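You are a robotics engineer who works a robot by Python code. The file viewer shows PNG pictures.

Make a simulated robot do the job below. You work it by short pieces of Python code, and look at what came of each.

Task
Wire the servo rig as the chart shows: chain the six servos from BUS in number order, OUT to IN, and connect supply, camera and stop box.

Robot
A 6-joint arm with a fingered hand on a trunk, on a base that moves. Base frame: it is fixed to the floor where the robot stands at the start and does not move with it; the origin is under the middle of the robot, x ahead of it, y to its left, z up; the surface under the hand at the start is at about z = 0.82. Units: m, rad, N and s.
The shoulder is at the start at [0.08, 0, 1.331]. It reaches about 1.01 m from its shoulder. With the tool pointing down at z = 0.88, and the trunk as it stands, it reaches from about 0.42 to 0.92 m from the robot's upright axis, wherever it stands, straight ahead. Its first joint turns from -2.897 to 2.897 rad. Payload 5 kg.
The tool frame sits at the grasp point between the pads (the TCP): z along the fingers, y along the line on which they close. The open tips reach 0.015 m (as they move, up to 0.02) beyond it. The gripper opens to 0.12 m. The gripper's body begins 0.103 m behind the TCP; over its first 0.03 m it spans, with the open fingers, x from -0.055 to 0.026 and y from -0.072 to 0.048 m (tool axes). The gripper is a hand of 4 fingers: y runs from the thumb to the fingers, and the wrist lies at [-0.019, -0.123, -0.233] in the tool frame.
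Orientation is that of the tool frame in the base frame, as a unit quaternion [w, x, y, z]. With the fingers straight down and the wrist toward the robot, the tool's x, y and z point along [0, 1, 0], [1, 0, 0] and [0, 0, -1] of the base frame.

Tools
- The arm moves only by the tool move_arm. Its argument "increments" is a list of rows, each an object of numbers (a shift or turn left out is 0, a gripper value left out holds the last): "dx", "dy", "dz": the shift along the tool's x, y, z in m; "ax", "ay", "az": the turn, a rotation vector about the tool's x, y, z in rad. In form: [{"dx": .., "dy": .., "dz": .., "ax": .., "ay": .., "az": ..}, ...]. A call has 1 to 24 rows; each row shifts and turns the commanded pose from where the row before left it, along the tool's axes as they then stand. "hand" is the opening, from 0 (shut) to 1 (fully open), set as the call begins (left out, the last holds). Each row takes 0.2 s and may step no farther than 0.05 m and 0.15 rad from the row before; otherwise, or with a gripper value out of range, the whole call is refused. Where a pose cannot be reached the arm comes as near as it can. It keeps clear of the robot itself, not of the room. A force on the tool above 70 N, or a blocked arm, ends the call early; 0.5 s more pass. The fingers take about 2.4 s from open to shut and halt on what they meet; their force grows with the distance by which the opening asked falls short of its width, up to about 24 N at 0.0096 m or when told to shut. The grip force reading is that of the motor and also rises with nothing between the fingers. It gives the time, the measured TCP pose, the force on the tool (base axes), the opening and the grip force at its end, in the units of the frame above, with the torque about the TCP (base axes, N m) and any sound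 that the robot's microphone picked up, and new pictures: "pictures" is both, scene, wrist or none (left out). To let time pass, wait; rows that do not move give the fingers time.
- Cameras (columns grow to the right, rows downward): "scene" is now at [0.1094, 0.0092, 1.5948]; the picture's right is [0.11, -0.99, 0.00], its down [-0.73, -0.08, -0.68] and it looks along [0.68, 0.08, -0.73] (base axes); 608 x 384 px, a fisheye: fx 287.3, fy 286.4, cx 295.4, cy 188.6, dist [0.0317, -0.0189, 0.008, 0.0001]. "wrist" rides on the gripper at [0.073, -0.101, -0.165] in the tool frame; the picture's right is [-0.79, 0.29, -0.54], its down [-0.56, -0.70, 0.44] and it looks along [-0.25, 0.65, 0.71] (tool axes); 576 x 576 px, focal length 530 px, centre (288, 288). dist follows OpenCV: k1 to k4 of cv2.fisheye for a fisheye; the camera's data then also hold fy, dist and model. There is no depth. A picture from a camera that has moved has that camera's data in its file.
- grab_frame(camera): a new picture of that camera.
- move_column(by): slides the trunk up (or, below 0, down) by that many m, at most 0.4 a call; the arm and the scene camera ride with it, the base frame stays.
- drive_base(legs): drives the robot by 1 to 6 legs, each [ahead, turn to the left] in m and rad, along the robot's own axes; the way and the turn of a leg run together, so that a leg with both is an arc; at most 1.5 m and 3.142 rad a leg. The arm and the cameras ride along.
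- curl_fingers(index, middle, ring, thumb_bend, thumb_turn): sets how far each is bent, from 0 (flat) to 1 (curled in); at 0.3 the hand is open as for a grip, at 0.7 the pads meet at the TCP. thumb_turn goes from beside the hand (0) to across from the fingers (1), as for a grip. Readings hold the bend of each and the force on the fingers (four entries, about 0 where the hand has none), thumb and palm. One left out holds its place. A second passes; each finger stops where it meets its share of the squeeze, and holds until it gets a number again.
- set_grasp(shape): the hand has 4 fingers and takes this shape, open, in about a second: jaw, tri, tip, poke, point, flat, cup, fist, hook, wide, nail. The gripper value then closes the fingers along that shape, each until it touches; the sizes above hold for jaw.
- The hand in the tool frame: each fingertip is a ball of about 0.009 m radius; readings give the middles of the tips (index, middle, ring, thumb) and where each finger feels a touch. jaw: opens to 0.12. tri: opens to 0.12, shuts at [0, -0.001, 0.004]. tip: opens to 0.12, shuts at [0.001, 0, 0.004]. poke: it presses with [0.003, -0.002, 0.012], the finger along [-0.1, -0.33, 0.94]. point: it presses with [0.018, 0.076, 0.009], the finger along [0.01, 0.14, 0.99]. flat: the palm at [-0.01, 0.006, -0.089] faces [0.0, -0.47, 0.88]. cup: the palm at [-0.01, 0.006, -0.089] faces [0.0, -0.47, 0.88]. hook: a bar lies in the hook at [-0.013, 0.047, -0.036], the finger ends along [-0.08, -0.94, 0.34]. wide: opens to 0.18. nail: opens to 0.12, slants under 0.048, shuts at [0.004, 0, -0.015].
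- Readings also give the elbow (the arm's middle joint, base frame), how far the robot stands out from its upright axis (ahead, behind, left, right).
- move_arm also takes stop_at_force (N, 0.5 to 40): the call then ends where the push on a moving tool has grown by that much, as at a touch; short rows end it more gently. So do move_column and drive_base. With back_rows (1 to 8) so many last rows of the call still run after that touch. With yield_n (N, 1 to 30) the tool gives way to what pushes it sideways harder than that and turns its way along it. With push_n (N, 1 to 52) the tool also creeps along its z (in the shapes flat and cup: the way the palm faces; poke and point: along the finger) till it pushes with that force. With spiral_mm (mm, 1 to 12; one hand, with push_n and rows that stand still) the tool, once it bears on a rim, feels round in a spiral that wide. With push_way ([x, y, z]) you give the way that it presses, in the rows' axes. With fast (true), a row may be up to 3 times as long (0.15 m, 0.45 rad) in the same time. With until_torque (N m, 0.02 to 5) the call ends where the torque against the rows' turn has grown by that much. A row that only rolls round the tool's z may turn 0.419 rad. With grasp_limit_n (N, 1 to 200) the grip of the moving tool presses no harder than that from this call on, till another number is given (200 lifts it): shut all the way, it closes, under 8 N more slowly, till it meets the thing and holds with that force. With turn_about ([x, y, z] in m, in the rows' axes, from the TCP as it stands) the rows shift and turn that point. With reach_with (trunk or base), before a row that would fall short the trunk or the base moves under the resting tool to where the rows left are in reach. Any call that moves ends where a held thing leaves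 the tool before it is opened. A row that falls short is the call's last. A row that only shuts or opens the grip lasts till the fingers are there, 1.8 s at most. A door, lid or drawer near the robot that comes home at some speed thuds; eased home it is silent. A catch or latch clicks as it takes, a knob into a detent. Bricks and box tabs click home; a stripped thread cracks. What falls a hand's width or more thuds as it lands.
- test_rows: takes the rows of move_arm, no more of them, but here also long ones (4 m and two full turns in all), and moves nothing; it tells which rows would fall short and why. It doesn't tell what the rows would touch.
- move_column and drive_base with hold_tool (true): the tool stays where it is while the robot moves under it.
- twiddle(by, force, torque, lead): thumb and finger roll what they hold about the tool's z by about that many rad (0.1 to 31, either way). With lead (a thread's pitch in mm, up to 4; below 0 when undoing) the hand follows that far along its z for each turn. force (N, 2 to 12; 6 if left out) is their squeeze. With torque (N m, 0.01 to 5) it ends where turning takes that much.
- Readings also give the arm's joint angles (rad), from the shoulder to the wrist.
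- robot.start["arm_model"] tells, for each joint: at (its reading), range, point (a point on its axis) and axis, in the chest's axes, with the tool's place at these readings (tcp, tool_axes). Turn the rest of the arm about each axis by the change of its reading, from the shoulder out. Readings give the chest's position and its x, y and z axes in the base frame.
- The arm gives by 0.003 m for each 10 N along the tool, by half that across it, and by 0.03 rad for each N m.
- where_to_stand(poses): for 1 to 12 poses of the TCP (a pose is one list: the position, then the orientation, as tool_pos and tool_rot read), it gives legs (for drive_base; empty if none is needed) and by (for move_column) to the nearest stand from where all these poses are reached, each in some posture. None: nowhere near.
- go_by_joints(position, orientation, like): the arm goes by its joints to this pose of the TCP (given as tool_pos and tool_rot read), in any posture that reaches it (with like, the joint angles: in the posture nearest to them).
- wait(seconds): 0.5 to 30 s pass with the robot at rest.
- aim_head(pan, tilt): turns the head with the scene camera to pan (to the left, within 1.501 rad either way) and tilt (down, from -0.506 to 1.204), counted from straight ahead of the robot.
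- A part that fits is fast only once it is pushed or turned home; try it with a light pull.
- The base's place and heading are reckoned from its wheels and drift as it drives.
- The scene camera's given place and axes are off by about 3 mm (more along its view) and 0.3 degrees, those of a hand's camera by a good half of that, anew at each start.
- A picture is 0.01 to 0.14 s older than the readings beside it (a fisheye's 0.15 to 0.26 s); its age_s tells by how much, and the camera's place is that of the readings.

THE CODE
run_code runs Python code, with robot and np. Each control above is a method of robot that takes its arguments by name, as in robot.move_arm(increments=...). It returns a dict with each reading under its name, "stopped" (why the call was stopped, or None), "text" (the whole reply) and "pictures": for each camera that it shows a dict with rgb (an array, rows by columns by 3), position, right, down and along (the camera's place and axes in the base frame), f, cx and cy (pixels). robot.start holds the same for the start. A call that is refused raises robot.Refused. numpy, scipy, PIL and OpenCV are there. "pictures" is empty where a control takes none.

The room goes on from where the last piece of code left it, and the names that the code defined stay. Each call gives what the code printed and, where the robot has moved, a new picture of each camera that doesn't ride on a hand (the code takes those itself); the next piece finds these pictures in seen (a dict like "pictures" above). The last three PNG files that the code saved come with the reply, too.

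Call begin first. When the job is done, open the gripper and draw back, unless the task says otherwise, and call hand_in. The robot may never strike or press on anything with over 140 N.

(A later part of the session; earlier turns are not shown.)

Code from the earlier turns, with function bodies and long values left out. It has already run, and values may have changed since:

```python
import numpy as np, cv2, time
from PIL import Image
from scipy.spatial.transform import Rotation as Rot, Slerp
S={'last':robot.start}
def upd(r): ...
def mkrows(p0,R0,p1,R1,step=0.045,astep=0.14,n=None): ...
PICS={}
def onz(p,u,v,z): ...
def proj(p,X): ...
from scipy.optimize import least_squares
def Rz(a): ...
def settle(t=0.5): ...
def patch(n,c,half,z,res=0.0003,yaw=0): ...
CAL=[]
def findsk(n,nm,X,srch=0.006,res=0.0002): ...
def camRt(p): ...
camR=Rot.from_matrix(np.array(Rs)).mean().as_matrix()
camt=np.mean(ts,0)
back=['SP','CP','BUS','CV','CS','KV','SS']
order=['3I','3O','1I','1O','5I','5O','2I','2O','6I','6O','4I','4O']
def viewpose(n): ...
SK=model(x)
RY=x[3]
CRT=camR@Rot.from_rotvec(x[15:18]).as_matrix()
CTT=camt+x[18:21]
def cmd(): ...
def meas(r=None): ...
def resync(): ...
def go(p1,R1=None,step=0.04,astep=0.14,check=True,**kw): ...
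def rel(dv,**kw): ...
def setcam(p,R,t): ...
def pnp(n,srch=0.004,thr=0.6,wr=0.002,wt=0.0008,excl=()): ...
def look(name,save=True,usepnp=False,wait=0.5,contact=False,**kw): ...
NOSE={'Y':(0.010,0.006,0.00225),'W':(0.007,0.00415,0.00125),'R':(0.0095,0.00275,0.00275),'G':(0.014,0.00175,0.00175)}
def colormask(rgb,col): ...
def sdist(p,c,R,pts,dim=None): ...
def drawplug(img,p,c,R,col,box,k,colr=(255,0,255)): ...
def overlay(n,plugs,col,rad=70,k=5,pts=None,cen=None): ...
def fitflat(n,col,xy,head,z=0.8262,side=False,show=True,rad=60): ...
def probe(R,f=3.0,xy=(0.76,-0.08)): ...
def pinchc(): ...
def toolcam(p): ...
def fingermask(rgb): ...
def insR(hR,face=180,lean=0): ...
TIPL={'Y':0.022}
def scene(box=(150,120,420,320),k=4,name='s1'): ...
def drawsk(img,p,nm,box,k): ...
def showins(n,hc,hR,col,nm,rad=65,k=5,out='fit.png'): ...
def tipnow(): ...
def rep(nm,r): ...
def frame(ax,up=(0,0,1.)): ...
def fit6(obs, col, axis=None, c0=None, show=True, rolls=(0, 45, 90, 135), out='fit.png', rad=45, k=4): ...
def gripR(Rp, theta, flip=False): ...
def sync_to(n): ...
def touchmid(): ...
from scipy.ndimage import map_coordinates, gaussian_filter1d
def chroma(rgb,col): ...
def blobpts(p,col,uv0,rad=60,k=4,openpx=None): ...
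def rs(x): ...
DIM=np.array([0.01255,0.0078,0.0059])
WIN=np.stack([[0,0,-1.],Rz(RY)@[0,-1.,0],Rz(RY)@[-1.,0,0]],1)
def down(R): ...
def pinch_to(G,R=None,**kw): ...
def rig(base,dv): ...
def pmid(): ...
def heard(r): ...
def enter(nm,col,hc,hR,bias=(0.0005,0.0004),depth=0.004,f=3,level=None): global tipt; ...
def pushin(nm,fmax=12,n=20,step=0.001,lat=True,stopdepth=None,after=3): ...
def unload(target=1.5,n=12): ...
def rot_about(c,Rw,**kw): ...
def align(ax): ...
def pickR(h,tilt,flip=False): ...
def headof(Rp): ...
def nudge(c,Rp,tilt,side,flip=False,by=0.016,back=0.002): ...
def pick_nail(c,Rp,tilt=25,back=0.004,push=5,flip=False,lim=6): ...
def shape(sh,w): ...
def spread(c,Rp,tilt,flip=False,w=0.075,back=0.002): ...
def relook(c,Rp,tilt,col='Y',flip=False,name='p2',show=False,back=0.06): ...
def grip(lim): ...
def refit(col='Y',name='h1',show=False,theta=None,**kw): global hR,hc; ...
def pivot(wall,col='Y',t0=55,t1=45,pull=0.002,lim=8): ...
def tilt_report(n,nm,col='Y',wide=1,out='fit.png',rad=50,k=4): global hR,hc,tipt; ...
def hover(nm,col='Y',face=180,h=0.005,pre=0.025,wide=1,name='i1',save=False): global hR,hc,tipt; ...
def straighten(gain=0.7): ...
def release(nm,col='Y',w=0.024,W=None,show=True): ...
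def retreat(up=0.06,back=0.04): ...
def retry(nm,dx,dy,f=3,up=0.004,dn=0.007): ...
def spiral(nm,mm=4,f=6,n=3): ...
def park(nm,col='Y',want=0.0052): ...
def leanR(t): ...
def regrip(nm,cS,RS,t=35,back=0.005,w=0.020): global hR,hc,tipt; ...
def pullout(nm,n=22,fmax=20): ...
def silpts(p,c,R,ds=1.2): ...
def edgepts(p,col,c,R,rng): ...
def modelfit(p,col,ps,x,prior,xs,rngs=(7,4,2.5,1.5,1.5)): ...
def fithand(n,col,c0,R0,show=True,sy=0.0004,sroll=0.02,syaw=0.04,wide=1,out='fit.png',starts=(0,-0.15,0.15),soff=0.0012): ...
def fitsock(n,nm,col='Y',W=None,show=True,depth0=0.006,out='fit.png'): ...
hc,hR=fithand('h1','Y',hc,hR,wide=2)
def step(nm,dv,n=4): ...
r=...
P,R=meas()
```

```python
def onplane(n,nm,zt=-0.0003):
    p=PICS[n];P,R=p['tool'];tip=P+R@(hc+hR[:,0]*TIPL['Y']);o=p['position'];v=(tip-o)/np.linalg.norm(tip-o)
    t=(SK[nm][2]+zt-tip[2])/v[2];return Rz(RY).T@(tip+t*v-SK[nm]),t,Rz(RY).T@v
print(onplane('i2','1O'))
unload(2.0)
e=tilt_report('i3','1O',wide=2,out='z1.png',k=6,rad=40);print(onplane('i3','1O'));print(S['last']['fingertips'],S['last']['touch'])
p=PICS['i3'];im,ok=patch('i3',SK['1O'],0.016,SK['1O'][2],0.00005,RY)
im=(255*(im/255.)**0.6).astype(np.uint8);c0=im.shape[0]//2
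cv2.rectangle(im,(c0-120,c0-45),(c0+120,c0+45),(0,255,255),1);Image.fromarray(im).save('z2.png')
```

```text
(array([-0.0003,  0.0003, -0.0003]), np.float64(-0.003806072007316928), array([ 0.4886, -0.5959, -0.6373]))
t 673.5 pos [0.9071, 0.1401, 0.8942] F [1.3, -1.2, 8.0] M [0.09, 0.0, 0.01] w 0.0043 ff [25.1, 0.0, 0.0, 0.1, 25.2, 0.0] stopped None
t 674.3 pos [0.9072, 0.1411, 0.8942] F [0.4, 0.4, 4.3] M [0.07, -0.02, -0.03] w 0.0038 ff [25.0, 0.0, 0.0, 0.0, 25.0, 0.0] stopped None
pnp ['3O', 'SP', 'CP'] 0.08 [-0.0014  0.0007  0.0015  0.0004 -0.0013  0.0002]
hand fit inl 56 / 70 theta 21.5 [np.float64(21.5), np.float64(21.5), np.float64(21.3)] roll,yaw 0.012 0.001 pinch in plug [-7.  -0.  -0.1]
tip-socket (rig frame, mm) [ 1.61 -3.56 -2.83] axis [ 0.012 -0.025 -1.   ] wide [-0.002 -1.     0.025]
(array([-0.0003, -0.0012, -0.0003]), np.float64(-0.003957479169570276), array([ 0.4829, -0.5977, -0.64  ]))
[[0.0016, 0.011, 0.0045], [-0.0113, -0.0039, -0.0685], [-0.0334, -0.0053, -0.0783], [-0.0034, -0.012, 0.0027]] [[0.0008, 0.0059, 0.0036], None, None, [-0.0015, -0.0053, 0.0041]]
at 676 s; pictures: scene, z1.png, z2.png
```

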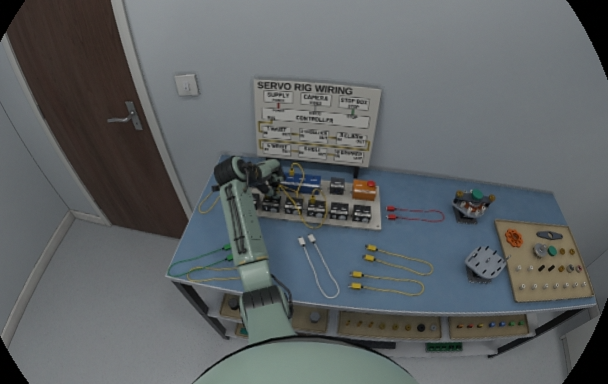

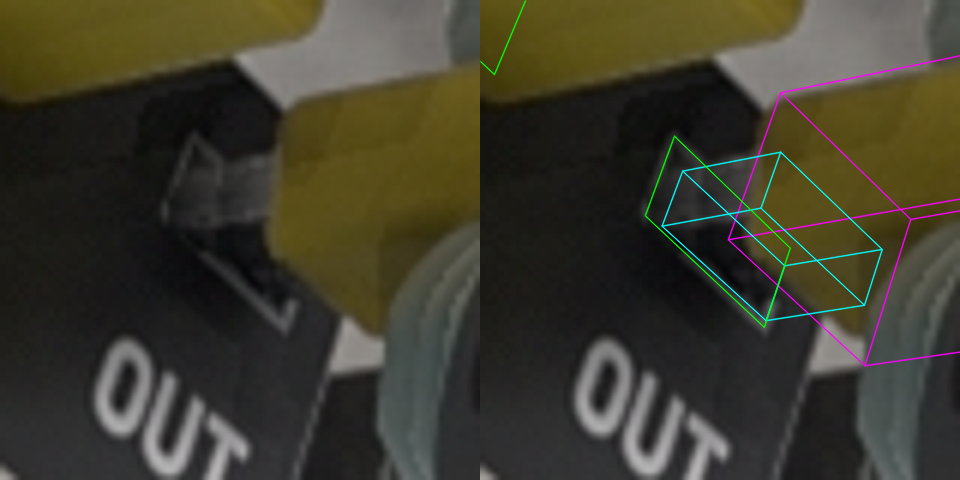

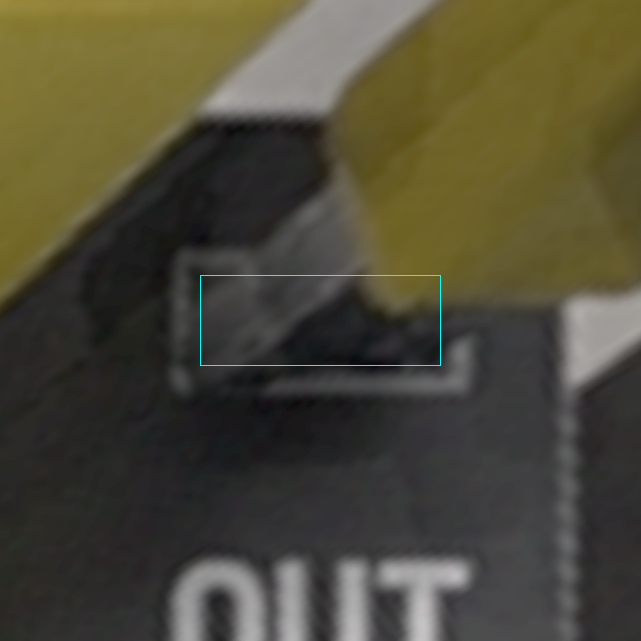

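```python
rel([0,0,0.008],step=0.002,free=False)
# refine calibration views, then cut label templates from them
for n in CAL+['t']:
    p=PICS[n];P,R=viewpose(n) if 'fixed' not in p else p['tool']
    setcam(p,R@CRT,P+R@CTT);p['tool']=(P,R);p['fixed']=1
    o=pnp(n,srch=0.005)
    if o: setcam(p,o[0],o[1]);p['npnp']=len(o[2])
    else: p['npnp']=0
FE={}
for nm in order: FE['t'+nm]=rig(SK[nm],[-0.015,0,0]);FE['l'+nm]=rig(SK[nm],[-0.029,-0.006 if nm[1]=='I' else 0.006,0])
for nm in back: FE['t'+nm]=rig(SK[nm],[-0.015,0,0])
for nm,b,dy in [('lS','SP',0),('lC1','BUS',-0.008),('lC2','CV',0.006),('lK','KV',0),('lT','SS',-0.02)]: FE[nm]=rig(SK[b],[-0.030 if b=='KV' else -0.042,dy,0])
TM={}
for nm,X in FE.items():
    best=None
    for n in CAL+['t']:
        p=PICS[n]
        if p['npnp']<4: continue
        D=X-p['position'];dist=np.linalg.norm(D)
        if D@p['along']<0.05: continue
        im,ok=patch(n,X,0.010,X[2],0.0002,RY)
        sc=-D[2]/dist**2
        if ok.all() and (best is None or sc>best[0]): best=(sc,im,n)
    if best: TM[nm]=best[1][50-27:50+28,50-50:50+51].astype(np.float32)[...,:2].mean(2)
print(len(TM),[n for n in FE if n not in TM])
t=list(TM.values());t+=[t[0]*0]*(-len(t)%8)
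Image.fromarray(np.vstack([np.hstack(t[i:i+8]) for i in range(0,len(t),8)]).astype(np.uint8)).save('z1.png')
def findfe(n,nm,srch=0.004,res=0.0002):
    X=FE[nm];T=TM[nm];p=PICS[n];D=X-p['position']
    if D@p['along']<0.05 or -D[2]/np.linalg.norm(D)<0.14: return None
    im,ok=patch(n,X,round((0.010+srch)/res)*res,X[2],res,RY);c=im.shape[0]//2
    if not ok[c-27:c+28,c-50:c+51].all(): return None
    s_=int(round(srch/res));g=im.astype(np.float32)[c-27-s_:c+28+s_,:,:2].mean(2)
    M=cv2.matchTemplate(g,cv2.GaussianBlur(T,(0,0),1.0),cv2.TM_CCOEFF_NORMED);i,j=np.unravel_index(M.argmax(),M.shape)
    if min(i,j)<1 or i>=M.shape[0]-1 or j>=M.shape[1]-1: return None
    di=0.5*(M[i-1,j]-M[i+1,j])/(M[i-1,j]-2*M[i,j]+M[i+1,j]);dj=0.5*(M[i,j-1]-M[i,j+1])/(M[i,j-1]-2*M[i,j]+M[i,j+1])
    W=X+Rz(RY)@np.array([-(i+di-(M.shape[0]-1)/2)*res,-(j+dj-(M.shape[1]-1)/2)*res,0]);return proj(p,W)[0],float(M[i,j]),W
FILLED={'1I','BUS','2I'}
def pnp(n,srch=0.004,thr=0.6,wr=0.002,wt=0.0008,excl=()):
    p=PICS[n];R0_,t0=camRt(p);ob=[]
    for nm,X in SK.items():
        if nm in excl or nm in FILLED or nm=='SS': continue
        f=findsk(n,nm,X,srch)
        if f and f[1]>thr: ob.append((X,f[0],nm))
    for nm in TM:
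        f=findfe(n,nm,srch)
        if f and f[1]>0.75: ob.append((FE[nm],f[0],nm))
    if not ob: return None
    X=np.array([o[0] for o in ob]);uv=np.array([o[1] for o in ob]);c0=p['tool'][0]
    def ap(x):
        dR=Rot.from_rotvec(x[:3]).as_matrix();return dR@R0_,c0+dR@(t0-c0)+x[3:]
    def rs(x):
        R,t=ap(x);c=(X-t)@R;e=((288+529.7*c[:,:2]/c[:,2:]-uv)/0.25).ravel()
        return np.r_[np.sign(e)*np.sqrt(2*(np.sqrt(1+e**2)-1)),x[:3]/wr,x[3:]/wt]
    s_=least_squares(rs,np.zeros(6),x_scale=1e-3);R,t=ap(s_.x);c=(X-t)@R;e=np.linalg.norm(288+529.7*c[:,:2]/c[:,2:]-uv,axis=1)
    return R,t,len(ob),np.median(e),np.round(s_.x*1e3,1)
for n in ('i3','i2','g2','g1'): print(n,pnp(n)[2:])
```

```text
36 []
i3 (12, np.float64(0.043470320688968694), array([ 0.1,  0. ,  0. ,  0. , -0. , -0. ]))
i2 (11, np.float64(0.05285541341450504), array([ 0.1,  0.2, -0.3, -0. ,  0. ,  0.1]))
g2 (11, np.float64(0.06313382429975942), array([-1. ,  0.6, -0.3, -0. ,  0. ,  0.1]))
g1 (20, np.float64(0.06607476835767552), array([-0.1, -0.2,  0.1, -0. ,  0. ,  0.1]))
at 678 s; pictures: scene, z1.png
```

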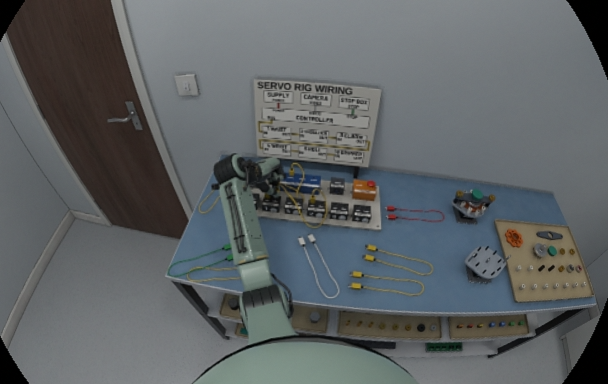

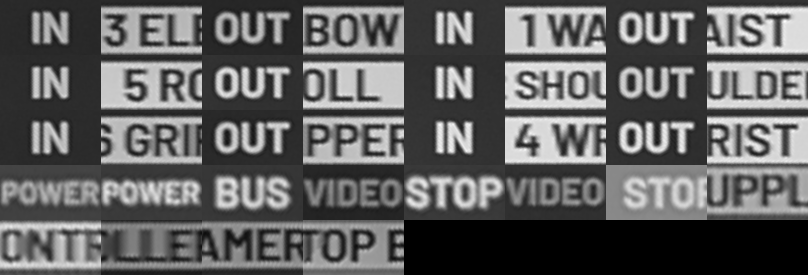

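```python
def look(name,save=True,usepnp=False,wait=0.5,contact=False,**kw):
    if wait: settle(wait)
    p=dict(robot.grab_frame(camera='wrist')['pictures']['wrist']);Rc,t=camRt(p)
    Rg=Rc@camR.T;Pg=t-Rg@camt;Pm,Rm=meas();Pc,Rc_=cmd()
    w=np.array([1,1,0 if contact else min(S['n'],3)],float);w/=w.sum()
    P=w@np.array([Pg,Pm,Pc]);R=Rot.from_matrix(np.array([Rg,Rm,Rc_])).mean(w).as_matrix()
    setcam(p,R@CRT,P+R@CTT);p['tool']=(P,R);p['r']={k:v for k,v in S['last'].items() if k!='pictures'};PICS[name]=p;p['npnp']=0
    if usepnp:
        o=pnp(name,**kw)
        if o:
            setcam(p,o[0],o[1]);R=o[0]@CRT.T;p['tool']=(o[1]-R@CTT,R);p['npnp']=o[2]
            if o[2]<3 or o[3]>0.3 or np.abs(o[4][3:]).max()>2: print('pnp',o[2],round(o[3],2),o[4])
        else: print('pnp: none')
    if save: Image.fromarray(p['rgb']).save(name+'.png')
    return p
refit(wide=2);Ri=insR(hR);tipt=hc+hR[:,0]*TIPL['Y']
go(rig(SK['1O'],[-0.012,0,0.005])-Ri@tipt,Ri,step=0.005)
e=tilt_report('i2','1O',wide=2,out='z1.png',k=6,rad=40);sync_to('i2')
r=rel([0,0,-0.010],step=0.0005,stop_at_force=2.5);rep('1O',r);r=settle();print(r['mean force'],r['fingertips'],r['touch'])
e=tilt_report('i3','1O',wide=2,out='z2.png',k=6,rad=40);print(onplane('i3','1O',0))
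```

```text
hand fit inl 60 / 71 theta 18.7 [np.float64(18.6), np.float64(18.7), np.float64(18.6)] roll,yaw 0.018 0.03 pinch in plug [-7.2 -0.2 -0. ]
hand fit inl 56 / 67 theta 20.2 [np.float64(20.2), np.float64(20.2), np.float64(20.0)] roll,yaw 0.009 0.024 pinch in plug [-7.6 -0.2  0. ]
tip-socket (rig frame, mm) [-13.03   1.31   4.36] axis [-0.007  0.024 -1.   ] wide [-0.014 -1.    -0.024]
t 683.3 pos [0.893, 0.1445, 0.8958] F [0.2, -0.5, -0.3] M [0.0, 0.0, 0.02] w 0.0038 ff [24.3, 0.0, 0.1, 0.0, 24.4, 0.0] stopped stopped in row 16: the force on the tool changed by as much as was asked; the commanded pose now lies on the row's line, as far along as the tool got
tip [-12.5   1.4  -2.9] F [0.2, -0.5, -0.3] None ff [24.3, 0.0, 0.1, 0.0, 24.4, 0.0] w 0.0038 stop True
[0.04, -0.21, 0.94] [[0.0016, 0.011, 0.0045], [-0.0113, -0.0039, -0.0685], [-0.0334, -0.0053, -0.0783], [-0.0033, -0.0119, 0.0029]] [[0.0007, 0.0062, 0.0042], None, None, [-0.0009, -0.0055, 0.0033]]
hand fit inl 60 / 70 theta 20.3 [np.float64(20.3), np.float64(20.3), np.float64(20.3)] roll,yaw 0.015 0.016 pinch in plug [-7.2 -0.3 -0. ]
tip-socket (rig frame, mm) [-12.65   1.24  -1.75] axis [-0.015  0.027 -1.   ] wide [-0.008 -1.    -0.026]
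(array([-0.0138,  0.0026,  0.    ]), np.float64(-0.002493404669343775), array([ 0.448 , -0.554 , -0.7017]))
at 684 s; pictures: scene, z1.png, z2.png
```

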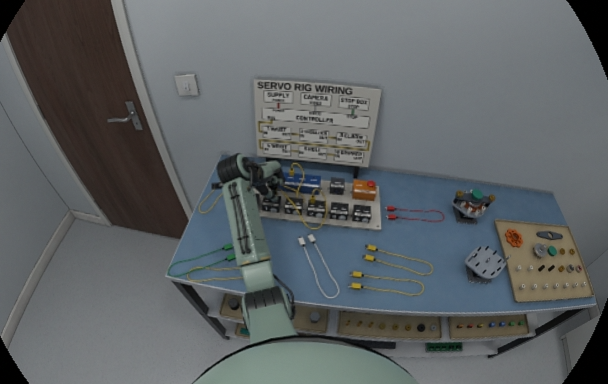

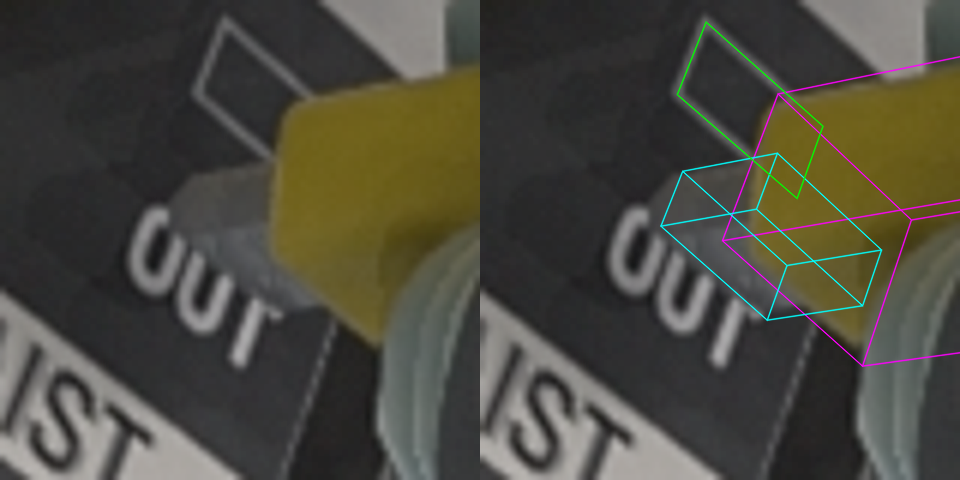

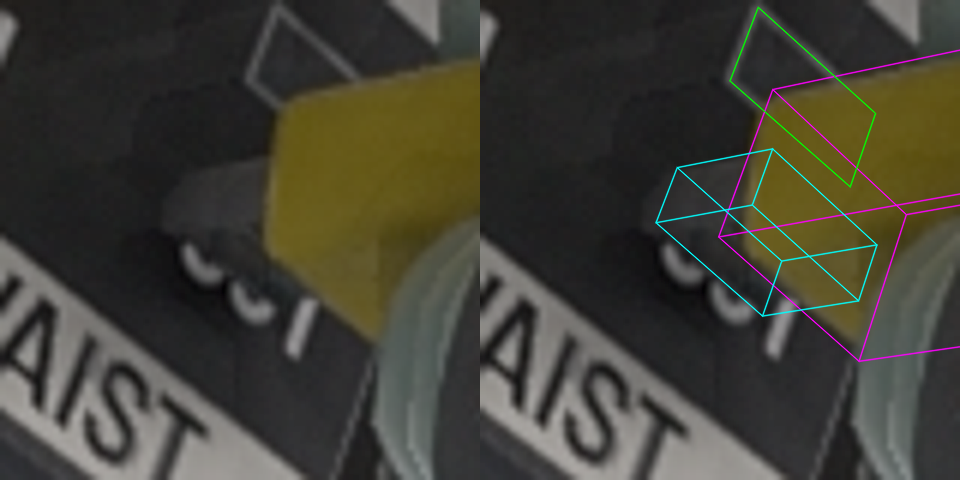

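```python
p=PICS['i3'];P,R=p['tool'];uv=proj(p,P+R@tipt)[0];box=(uv-40).astype(int)
A=onz(p,*(box+np.array([166,230])/6),SK['1O'][2]+0.0005);B=onz(p,*(box+np.array([277,312])/6),SK['1O'][2]+0.0005);C=onz(p,*(box+np.array([183,178])/6),SK['1O'][2]+0.0012)
print([np.round(Rz(RY).T@(X-SK['1O'])*1e3,1) for X in (A,B,C)])
im,ok=patch('i3',rig(SK['1O'],[-0.012,0,0]),0.016,SK['1O'][2],0.00005,RY)
im=(255*(im/255.)**0.6).astype(np.uint8)
for k in range(0,641,40): cv2.line(im,(k,630),(k,640),(0,255,255),1);cv2.line(im,(0,k),(10,k),(0,255,255),1)
cv2.circle(im,(320,320),3,(0,255,255),1);Image.fromarray(im).save('z2.png')
```

```text
[array([-17.1,   9.4,   0.5]), array([-16.5,  -2.2,   0.5]), array([-13.6,  10.1,   1.2])]
at 684 s; pictures: z2.png
```

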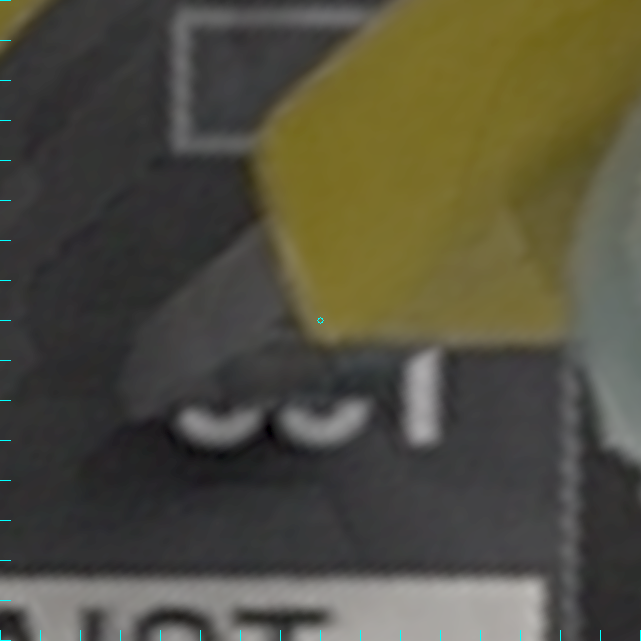

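```python
sync_to('i3');P,R=cmd();tip_true=R.T@(rig(SK['1O'],[-0.0141,0.0037,0])-P);print('correction in tool',tip_true-tipt)
rel([0,0,0.004],step=0.002,free=False)
go(rig(SK['1O'],[0,0,0.003])-R@tip_true,R,step=0.004,free=False)
look('i2',usepnp=True,save=False);P,R=PICS['i2']['tool'];e=P+R@tip_true-SK['1O'];print(Rz(RY).T@e);sync_to('i2')
rel([-e[0],-e[1],0],free=False);tipt=tip_true
r=rel([0,0,-0.009],step=0.0005,stop_at_force=3);rep('1O',r)
look('i3',usepnp=True,contact=True,save=False);P,R=PICS['i3']['tool'];print(Rz(RY).T@(P+R@tip_true-SK['1O']));showins('i3',hc,hR,'Y','1O',rad=40,k=6);
```

```text
correction in tool [ 0.0017 -0.0015 -0.0025]
[ 0.0002 -0.0001  0.0023]
t 690.7 pos [0.9074, 0.1397, 0.8959] F [1.2, -0.2, 0.8] M [-0.02, -0.03, 0.04] w 0.0038 ff [24.8, 0.0, 0.0, 0.1, 24.3, 0.0] stopped stopped in row 16: the force on the tool changed by as much as was asked; the commanded pose now lies on the row's line, as far along as the tool got
tip [ 0.4 -0.2 -0.8] F [1.2, -0.2, 0.8] None ff [24.8, 0.0, 0.0, 0.1, 24.3, 0.0] w 0.0038 stop True
[ 0.      0.0006 -0.0019]
tip-socket (rig frame, mm) [ 1.49 -1.88 -3.69] axis [-0.014  0.027 -1.   ] wide [-0.008 -1.    -0.026]
at 691 s; pictures: scene, fit.png
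```

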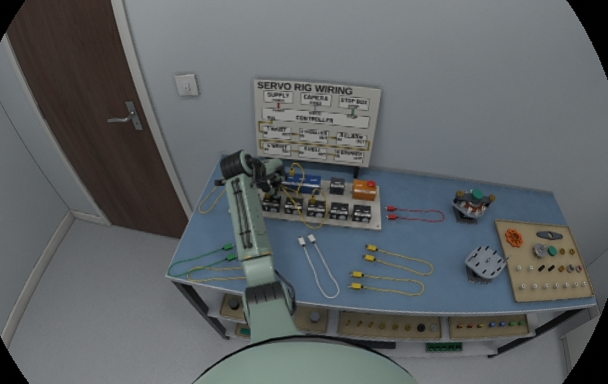

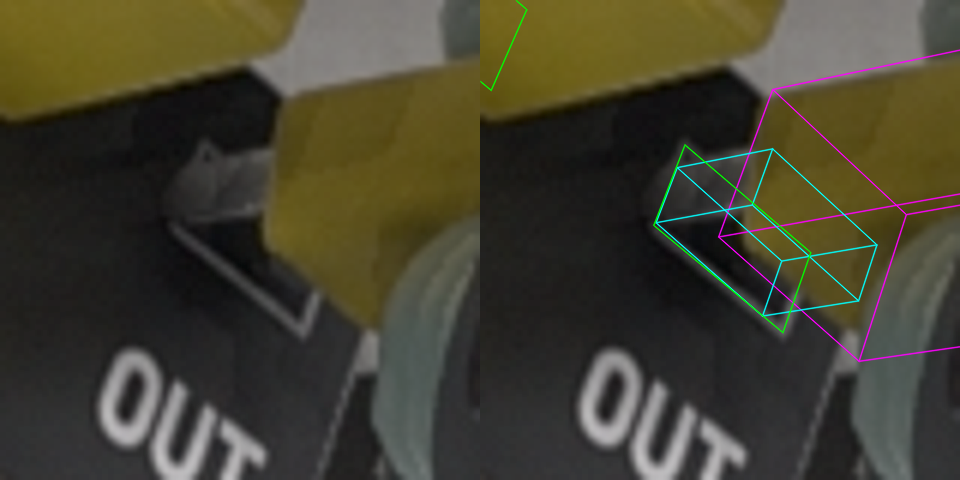

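```python
sync_to('i3');ok=pushin('1O',fmax=10.5,after=5,n=16)
look('i4',usepnp=True,contact=True,save=False);P,R=PICS['i4']['tool'];print(Rz(RY).T@(P+R@tip_true-SK['1O']));showins('i4',hc,hR,'Y','1O',rad=40,k=6);
```

```text
-1.0:(1.1 -0.4 2.4) | -1.0:(1.0 -0.5 2.4) | -2.2:(0.9 -1.1 5.3) | -2.2:(0.4 -1.3 5.0) | -2.1:(1.1 -1.5 6.9) | -4.7:(0.7 -2.1 8.6) | -4.8:(1.1 -1.5 8.9) | -3.9:(1.6 -1.7 10.7)
ff [24.7, 0.0, 0.0, 0.1, 24.8, 0.1] stopped None snap False
[ 0.0019 -0.0007 -0.004 ]
tip-socket (rig frame, mm) [ 3.31 -3.17 -5.8 ] axis [-0.008  0.029 -1.   ] wide [-0.009 -1.    -0.028]
at 699 s; pictures: scene, fit.png
```

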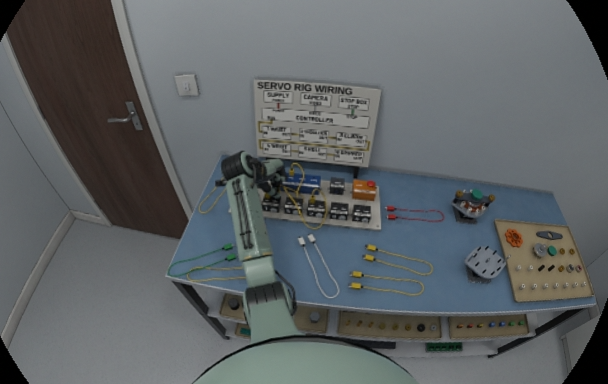

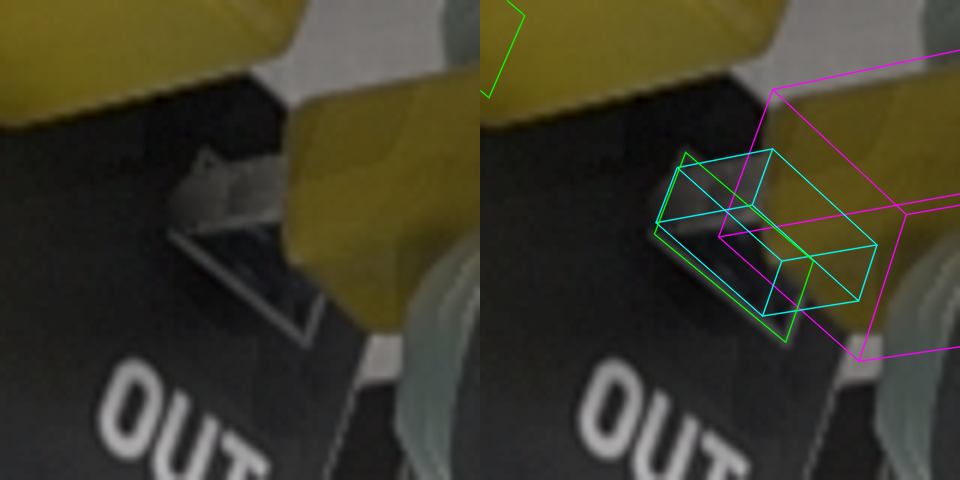

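```python
unload();rel([0,0,0.007],step=0.002,free=False)
def probe_sock(nm,pts,col='Y',wide=1,f=3,k=5,rad=26):
    ims=[];out=[]
    for (x,y) in pts:
        R=cmd()[1];go(rig(SK[nm],[x,y,0.003])-R@tipt,R,step=0.002,free=False)
        S['mute2']=1;p0,R0=cmd()
        r=upd(robot.move_arm(increments=mkrows(p0,R0,p0+[0,0,-0.008],R0,0.0005),stop_at_force=f));resync()
        look('q',usepnp=True,contact=True,save=False);sync_to('q');P,R=PICS['q']['tool'];e=Rz(RY).T@(P+R@tipt-SK[nm])*1e3
        print((x*1e3,y*1e3),np.round(e,1),S['last']['mean force'],bool(r['stopped']));out.append(e)
        uv=proj(PICS['q'],SK[nm])[0].astype(int);im=Image.fromarray((255*(PICS['q']['rgb']/255.)**0.6).astype(np.uint8)).crop((uv[0]-rad,uv[1]-rad,uv[0]+rad,uv[1]+rad)).resize((2*rad*k,2*rad*k),Image.BICUBIC);ims.append(np.array(im))
        rel([0,0,0.003-e[2]/1e3],step=0.002,free=False)
    Image.fromarray(np.hstack(ims)).save('z1.png');return out
look('q',usepnp=True,save=False);sync_to('q')
o=probe_sock('1O',[(0,0.002),(0,0),(0,-0.0013),(0,-0.0026),(0,-0.004)],wide=2)
```

```text
t 699.9 pos [0.9088, 0.1393, 0.8932] F [-0.1, -1.4, 6.6] M [0.03, 0.05, 0.03] w 0.0038 ff [24.2, 0.0, 0.1, 0.0, 25.4, 0.0] stopped None
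(0.0, 2.0) [ 0.5  2.7 -1.8] [1.01, -0.43, 0.68] True
(0.0, 0.0) [ 0.8  0.9 -2.3] [1.13, -0.38, 1.09] True
(0.0, -1.3) [-0.1 -0.4 -2.2] [2.54, -0.34, 1.14] True
(0.0, -2.6) [ 1.3 -2.3 -1.8] [0.86, -0.24, 1.52] True
(0.0, -4.0) [ 0.  -3.2 -1.7] [1.99, -0.4, 0.63] True
at 733 s; pictures: scene, z1.png
```

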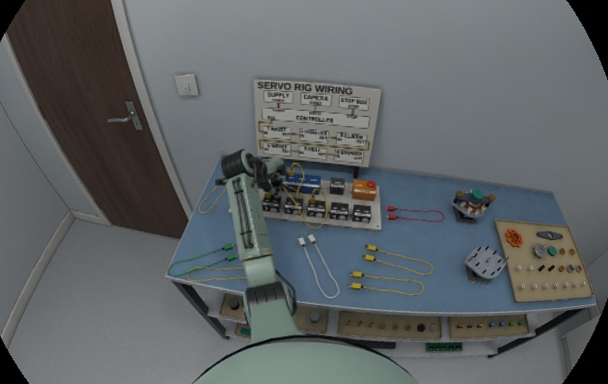

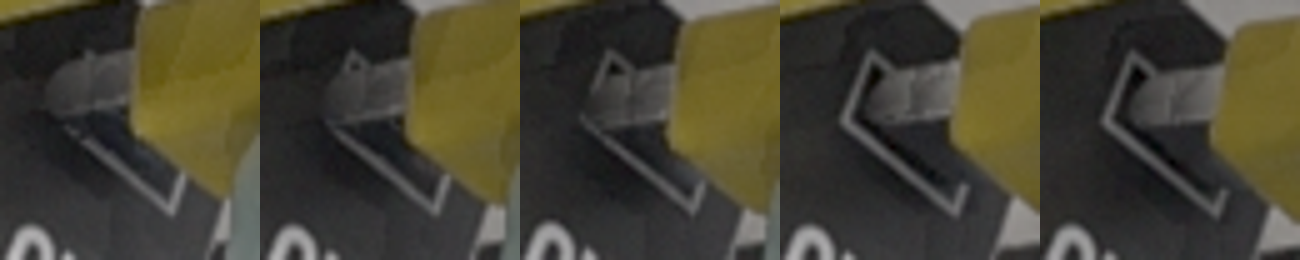

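```python
rel([0,0,0.02],step=0.005);rel([-0.035,-0.01,0.0],step=0.01)
look('h1',usepnp=True);print(S['last']['fingertips'],S['last']['touch'])
q=toolcam(PICS['h1']);box=(205,350,345,460);k=9
im=np.array(Image.fromarray((255*(q['rgb']/255.)**0.6).astype(np.uint8)).crop(box).resize((140*k,110*k),Image.BICUBIC))
Image.fromarray(im).save('z1.png')
drawplug(im,q,hc,hR,'Y',np.array(box),k)
ft=np.array(S['last']['fingertips'])
for f_ in ft[[0,3]]:
    uv=(proj(q,f_)[0]-box[:2])*k;cv2.circle(im,tuple(uv.astype(int)),int(0.009*530/((f_-q['position'])@q['along'])*k),(0,255,0),1)
Image.fromarray(im).resize((840,660)).save('z2.png')
```

```text
[[0.0016, 0.011, 0.0045], [-0.0113, -0.0039, -0.0685], [-0.0334, -0.0053, -0.0783], [-0.0026, -0.0133, 0.0032]] [[0.001, 0.0058, 0.0049], None, None, [-0.0009, -0.0056, 0.0037]]
at 736 s; pictures: scene, h1.png, z1.png, z2.png
```

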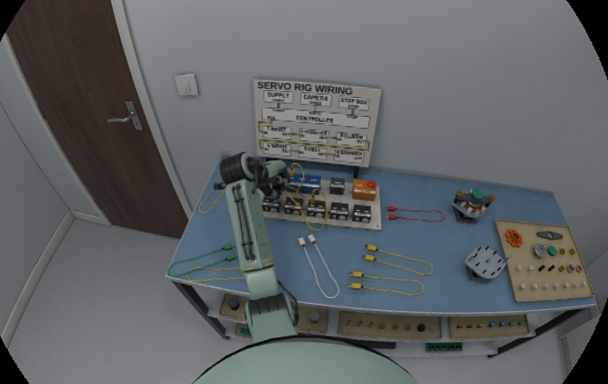

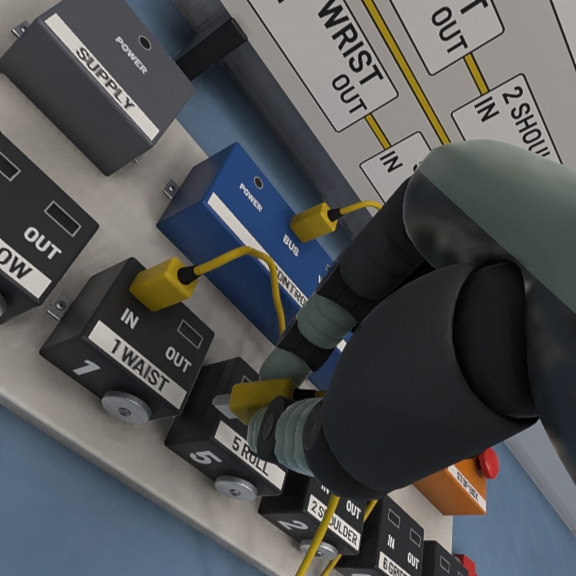

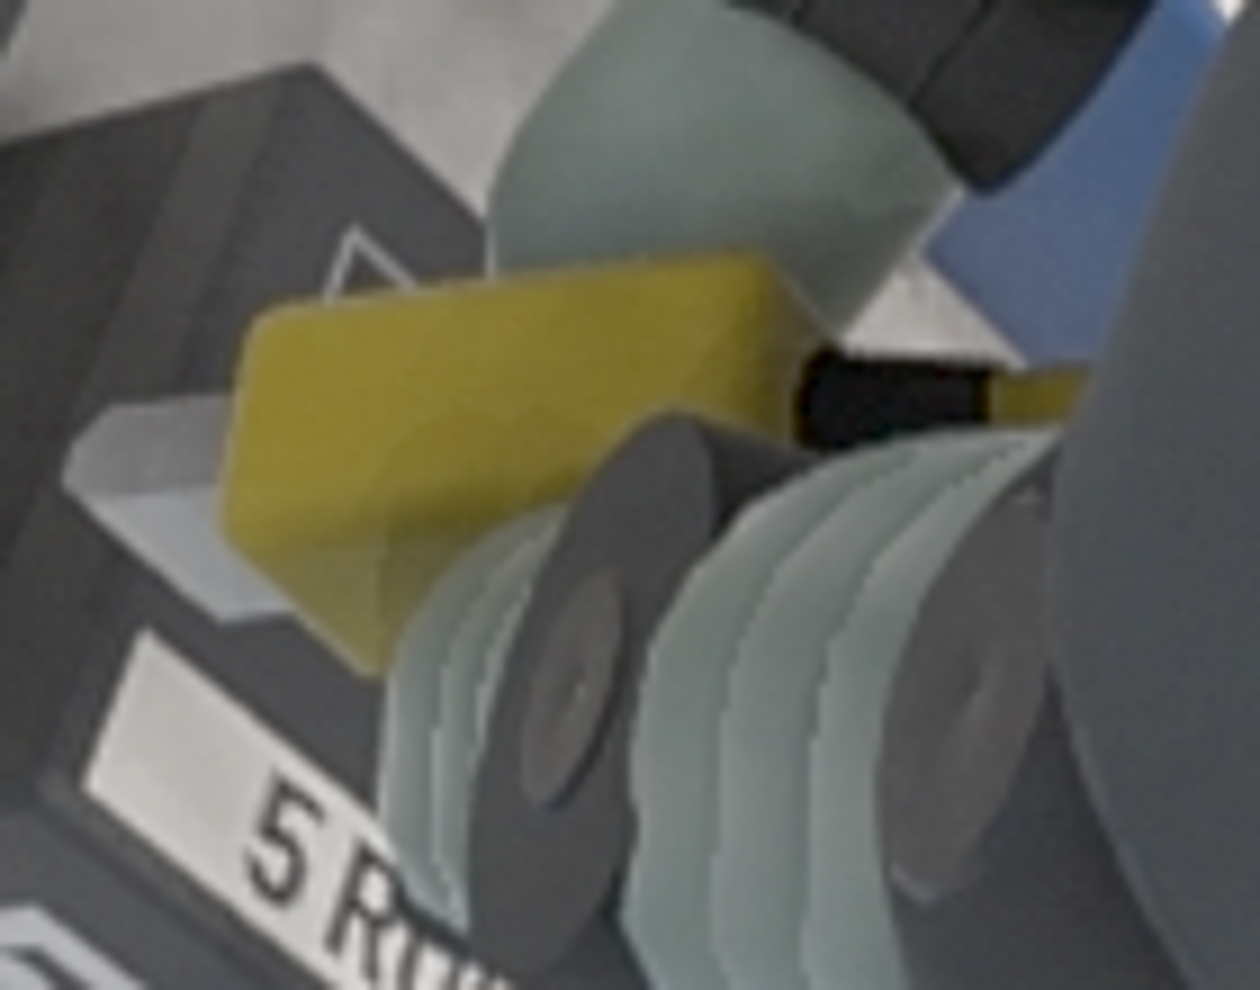

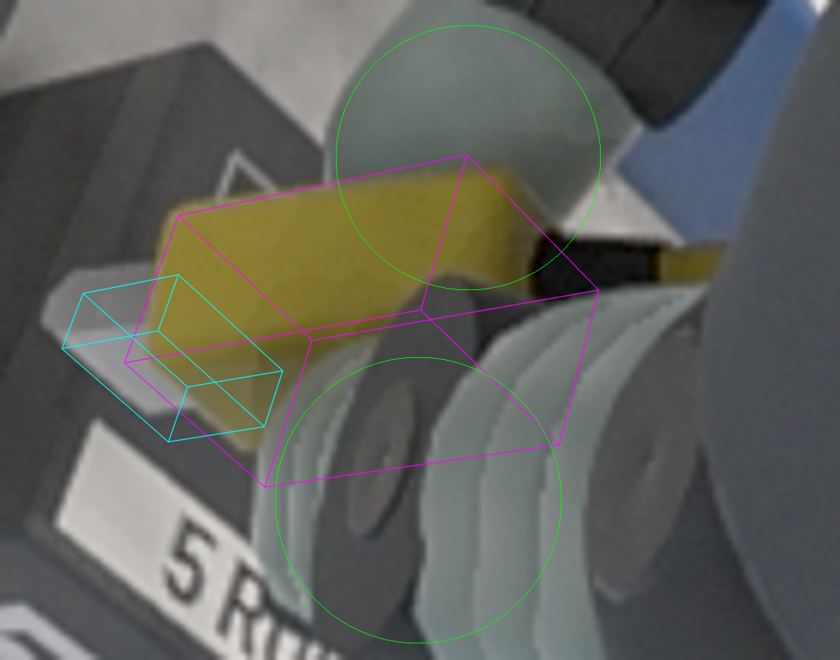

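```python
def nosepts(col):
    L,w,t=NOSE[col];x0=DIM[0];x1=TIPL[col];ch=0.0015
    if col in 'YW':
        tp=min(0.0009,t*0.5)
        return np.array([[x,a*(w-k*tp),b*(t-k*tp)] for x,k in[(x0,0),(x1-ch,0),(x1,1)] for a in(-1,1) for b in(-1,1)])
    return np.array([[x,w*k*np.cos(u),w*k*np.sin(u)] for x,k in[(x0,1),(x1-ch,1),(x1,0.5)] for u in np.linspace(0,6.283,13)[:-1]])
def polyd(H,pts):
    A=H;E=np.roll(H,-1,0)-A;L=(E**2).sum(1)+1e-12;D=pts[:,None]-A[None];t=np.clip((D*E).sum(2)/L,0,1);dist=np.linalg.norm(D-t[...,None]*E,axis=2).min(1)
    cr=E[None,:,0]*D[...,1]-E[None,:,1]*D[...,0];return np.where((cr>=0).all(1)|(cr<=0).all(1),-dist,dist)
def nosehull(p,c,R,col):
    uv=proj(p,c+nosepts(col)@R.T);return uv[cv2.convexHull(uv.astype(np.float32),returnPoints=False).ravel()]
def noseedges(p,c,R,col,rng,pad=1.5):
    if '_G' not in p:
        f=cv2.GaussianBlur(np.sqrt(p['rgb'].astype(np.float32)+8)*16,(0,0),0.6);p['_G']=[np.gradient(f[...,k]) for k in range(3)]
    H=nosehull(p,c,R,col);Hc=np.vstack([H,H[:1]]);s_=np.r_[0,np.cumsum(np.linalg.norm(np.diff(Hc,axis=0),axis=1))];t=np.arange(0,s_[-1],1.0)
    P=np.stack([np.interp(t,s_,Hc[:,0]),np.interp(t,s_,Hc[:,1])],1);T=np.roll(P,-1,0)-np.roll(P,1,0);T/=np.linalg.norm(T,axis=1)[:,None];N=np.stack([T[:,1],-T[:,0]],1)
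    m=sdist(p,c,R,P)>pad;P,N,T=P[m],N[m],T[m]
    if len(P)==0: return np.zeros((0,2))
    ss=np.arange(-rng,rng+0.01,0.25);Q=P[:,None]+ss[None,:,None]*N[:,None];gn=0;gt=0
    for Gy,Gx in p['_G']:
        a=map_coordinates(Gx,[Q[...,1]-0.5,Q[...,0]-0.5],order=1);b=map_coordinates(Gy,[Q[...,1]-0.5,Q[...,0]-0.5],order=1)
        gn=gn+(a*N[:,None,0]+b*N[:,None,1])**2/3;gt=gt+(a*T[:,None,0]+b*T[:,None,1])**2/3
    gn=np.sqrt(gn);gt=np.sqrt(gt);out=[]
    for i in range(len(P)):
        js=[j for j in range(1,len(ss)-1) if gn[i,j]>2.5 and gn[i,j]>=gn[i,j-1] and gn[i,j]>gn[i,j+1] and gt[i,j]<0.4*gn[i,j]]
        if js: out.append(Q[i,min(js,key=lambda j:abs(ss[j]))])
    return np.array(out).reshape(-1,2)
def modelfit(p,col,ps,x,prior,xs,rngs=(7,4,2.5,1.5,1.5),nose=True):
    for rng in rngs:
        pts=edgepts(p,col,*ps(x),rng);fs=max(0.3,rng/5)
        npt=noseedges(p,*ps(x),col,rng) if nose and rng<=4 else np.zeros((0,2))
        def ee(x):
            c,R=ps(x);e=sdist(p,c,R,pts) if len(pts) else np.zeros(0)
            return np.r_[e,polyd(nosehull(p,c,R,col),npt)] if len(npt) else e
        def rs(x):
            e=ee(x)/fs;return np.r_[0.5*np.sign(e)*np.sqrt(np.log1p(e**2)),prior(x)]
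        s_=least_squares(rs,x,x_scale=xs);x=s_.x
    e=ee(x);pts=np.vstack([pts,npt])
    return x,pts,s_.cost-0.5*0.25*2.5*len(pts),int((np.abs(e)<0.5).sum())
_fs=fitsock
def fitsock(n,nm,col='Y',W=None,show=True,depth0=0.006,out='fit.png'):
    p=PICS[n];W=WIN if W is None else W;cr,cd=p['right'],p['down']
    def ps(x):
        R=Rot.from_rotvec([x[1],x[2],0]).as_matrix()@W;return SK[nm]+R[:,0]*(x[0]-TIPL[col])+x[3]*cr+x[4]*cd,R
    x,pts,cost,ninl=modelfit(p,col,ps,np.r_[depth0,0,0,0,0],lambda x:np.r_[x[1:3]/0.05,x[3:]/0.0002,(x[0]-depth0)/0.004],[1e-3,.03,.03,1e-3,1e-3],nose=False)
    c,R=ps(x);print('in socket',nm,'depth mm',round(x[0]*1e3,1),'axis',np.round(R[:,0],3),'inl',ninl,len(pts))
    if show: Image.fromarray(overlay(n,[(c,R)],col,rad=50,k=4,pts=np.repeat(pts,2,0))).save(out)
    return c,R,x[0]
def fithand(n,col,c0,R0,show=True,sy=0.0005,sroll=0.04,syaw=0.05,wide=1,out='fit.png',starts=(0,-0.2,0.2),soff=0.0012,nose=True,verbose=False):
    q=toolcam(PICS[n]);PICS['_h']=q
    r=q['r'];t=r.get('touch');ft=np.array(r['fingertips']);mid=(ft[0]+ft[3])/2
    if t and t[0] and t[3] and abs(t[0][1]-t[3][1])<0.019: mid=0.5*mid+0.5*(np.array(t[0])+np.array(t[3]))/2
    ax=S['pax']/np.linalg.norm(S['pax']);oth=3-wide;off0=R0.T@(mid-c0)
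    if S.get('off') is not None: off0[oth]=S['off']
    off0[wide]=0
    def ps(x):
        R=R0@Rot.from_rotvec(x[3:]).as_matrix();return mid-R@(off0+x[:3]),R
    sg=np.array([0.003,0,0]);sg[wide]=sy;sg[oth]=soff
    def prior(x):
        R=ps(x)[1];return np.r_[x[:3]/sg,x[3:]/0.5,ax@R[:,oth]/sroll,ax@R[:,0]/syaw]
    res=[]
    for s0 in starts:
        for dx in ((0,) if len(starts)==1 else (0,0.002,-0.002)):
            x=np.zeros(6);x[3+wide]=s0;x[0]=dx;res.append(modelfit(q,col,ps,x,prior,[1e-3]*3+[0.03]*3,nose=nose))
    res.sort(key=lambda t:t[2]);x,pts,cost,ninl=res[0];cc,Rr=ps(x)
    if verbose: print([(round(t[2],1),t[3],round(float(np.rad2deg(np.arctan2(*ps(t[0])[1][[0,2],0]))),1)) for t in res])
    print('hand fit inl',ninl,'/',len(pts),'theta',round(np.rad2deg(np.arctan2(Rr[0,0],Rr[2,0])),1),'roll,yaw',round(ax@Rr[:,oth],3),round(ax@Rr[:,0],3),'pinch in plug',np.round((off0+x[:3])*1e3,1))
    if show: Image.fromarray(overlay('_h',[(cc,Rr)],col,pts=np.repeat(pts,2,0),rad=55,k=5)).save(out)
    return cc,Rr
S['pax']=np.array([0.13,1,0.06]);hc0,hR0=hc.copy(),hR.copy()
h3=fithand('i3','Y',hc,hR,wide=2,verbose=True,out='z1.png',nose=False)
hc,hR=fithand('h1','Y',hc,hR,wide=2,verbose=True)
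```

```text
[(np.float64(-17.5), 69, 27.3), (np.float64(-17.5), 68, 27.3), (np.float64(-17.5), 68, 27.3), (np.float64(-17.5), 68, 27.3), (np.float64(-17.5), 68, 27.3), (np.float64(-17.5), 68, 27.3), (np.float64(-17.5), 68, 27.3), (np.float64(-17.5), 68, 27.3), (np.float64(-17.5), 68, 27.3)]
hand fit inl 69 / 91 theta 27.3 roll,yaw 0.031 -0.038 pinch in plug [-5.6  0.2  0.1]
[(np.float64(-34.0), 130, 32.0), (np.float64(-34.0), 133, 32.1), (np.float64(-34.0), 133, 32.1), (np.float64(-34.0), 133, 32.1), (np.float64(-33.9), 131, 32.0), (np.float64(-33.9), 131, 32.0), (np.float64(-33.9), 130, 31.9), (np.float64(-33.9), 129, 32.0), (np.float64(-33.9), 129, 32.0)]
hand fit inl 130 / 139 theta 32.0 roll,yaw 0.058 -0.022 pinch in plug [-5.   0.4  0.2]
at 736 s; pictures: z1.png, fit.png
```

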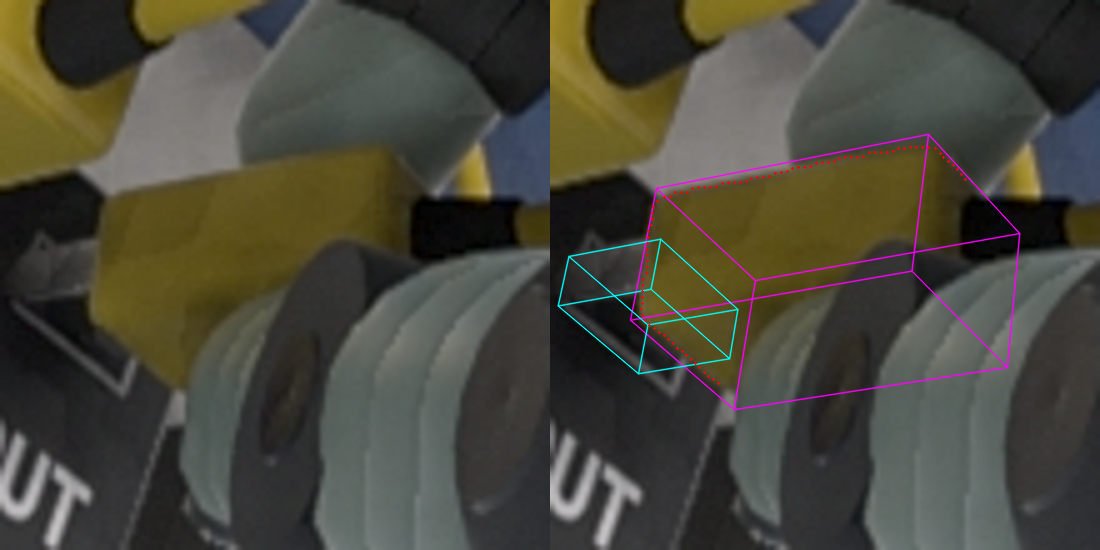

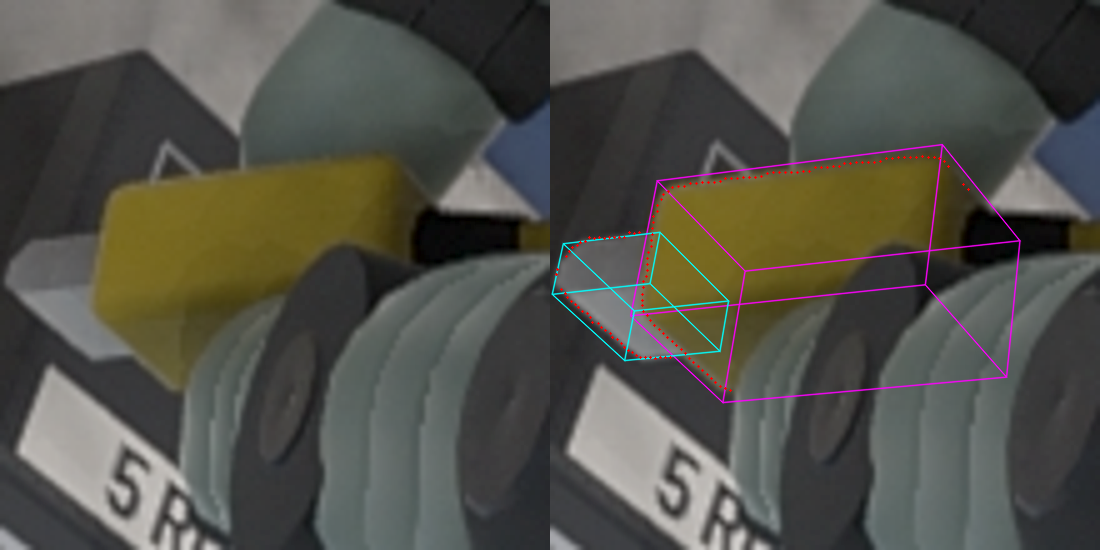

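```python
P,R=PICS['i3']['tool'];print('earlier try',Rz(RY).T@(P+R@(h3[0]+h3[1][:,0]*0.0215)-SK['1O']),(R@h3[1])[:,0])
sync_to('h1')
hover('1O',wide=2,pre=0.015,h=0.004)
r=enter('1O','Y',hc,hR,bias=(0.0,0.0))
e=tilt_report('i2','1O',wide=2,k=5,rad=45)
```

```text
earlier try [-0.0008  0.0015 -0.0015] [-0.1046  0.1536 -0.9826]
hand fit inl 91 / 117 theta 31.7 roll,yaw 0.056 -0.016 pinch in plug [-4.7  1.   0.2]
tip-socket (rig frame, mm) [0.08 0.38 3.2 ] axis [ 0.008 -0.001 -1.   ] wide [ 0.001 -1.     0.001]
t 741.8 pos [0.9045, 0.143, 0.894] F [1.1, -0.5, -0.4] M [0.02, -0.03, -0.02] w 0.0037 ff [24.4, 0.0, 0.0, 0.0, 23.8, 0.1] stopped stopped in row 13: the force on the tool changed by as much as was asked; the commanded pose now lies on the row's line, as far along as the tool got
tip [-0.7 -0.  -1.7] F [1.1, -0.5, -0.4] None ff [24.4, 0.0, 0.0, 0.0, 23.8, 0.1] w 0.0037 stop True
hand fit inl 98 / 116 theta 33.3 roll,yaw 0.059 -0.037 pinch in plug [-4.7  0.3  0.3]
tip-socket (rig frame, mm) [-0.08  0.7  -1.43] axis [-0.009  0.031 -0.999] wide [ 0.004 -1.    -0.03 ]
at 742 s; pictures: scene, z1.png, fit.png
```

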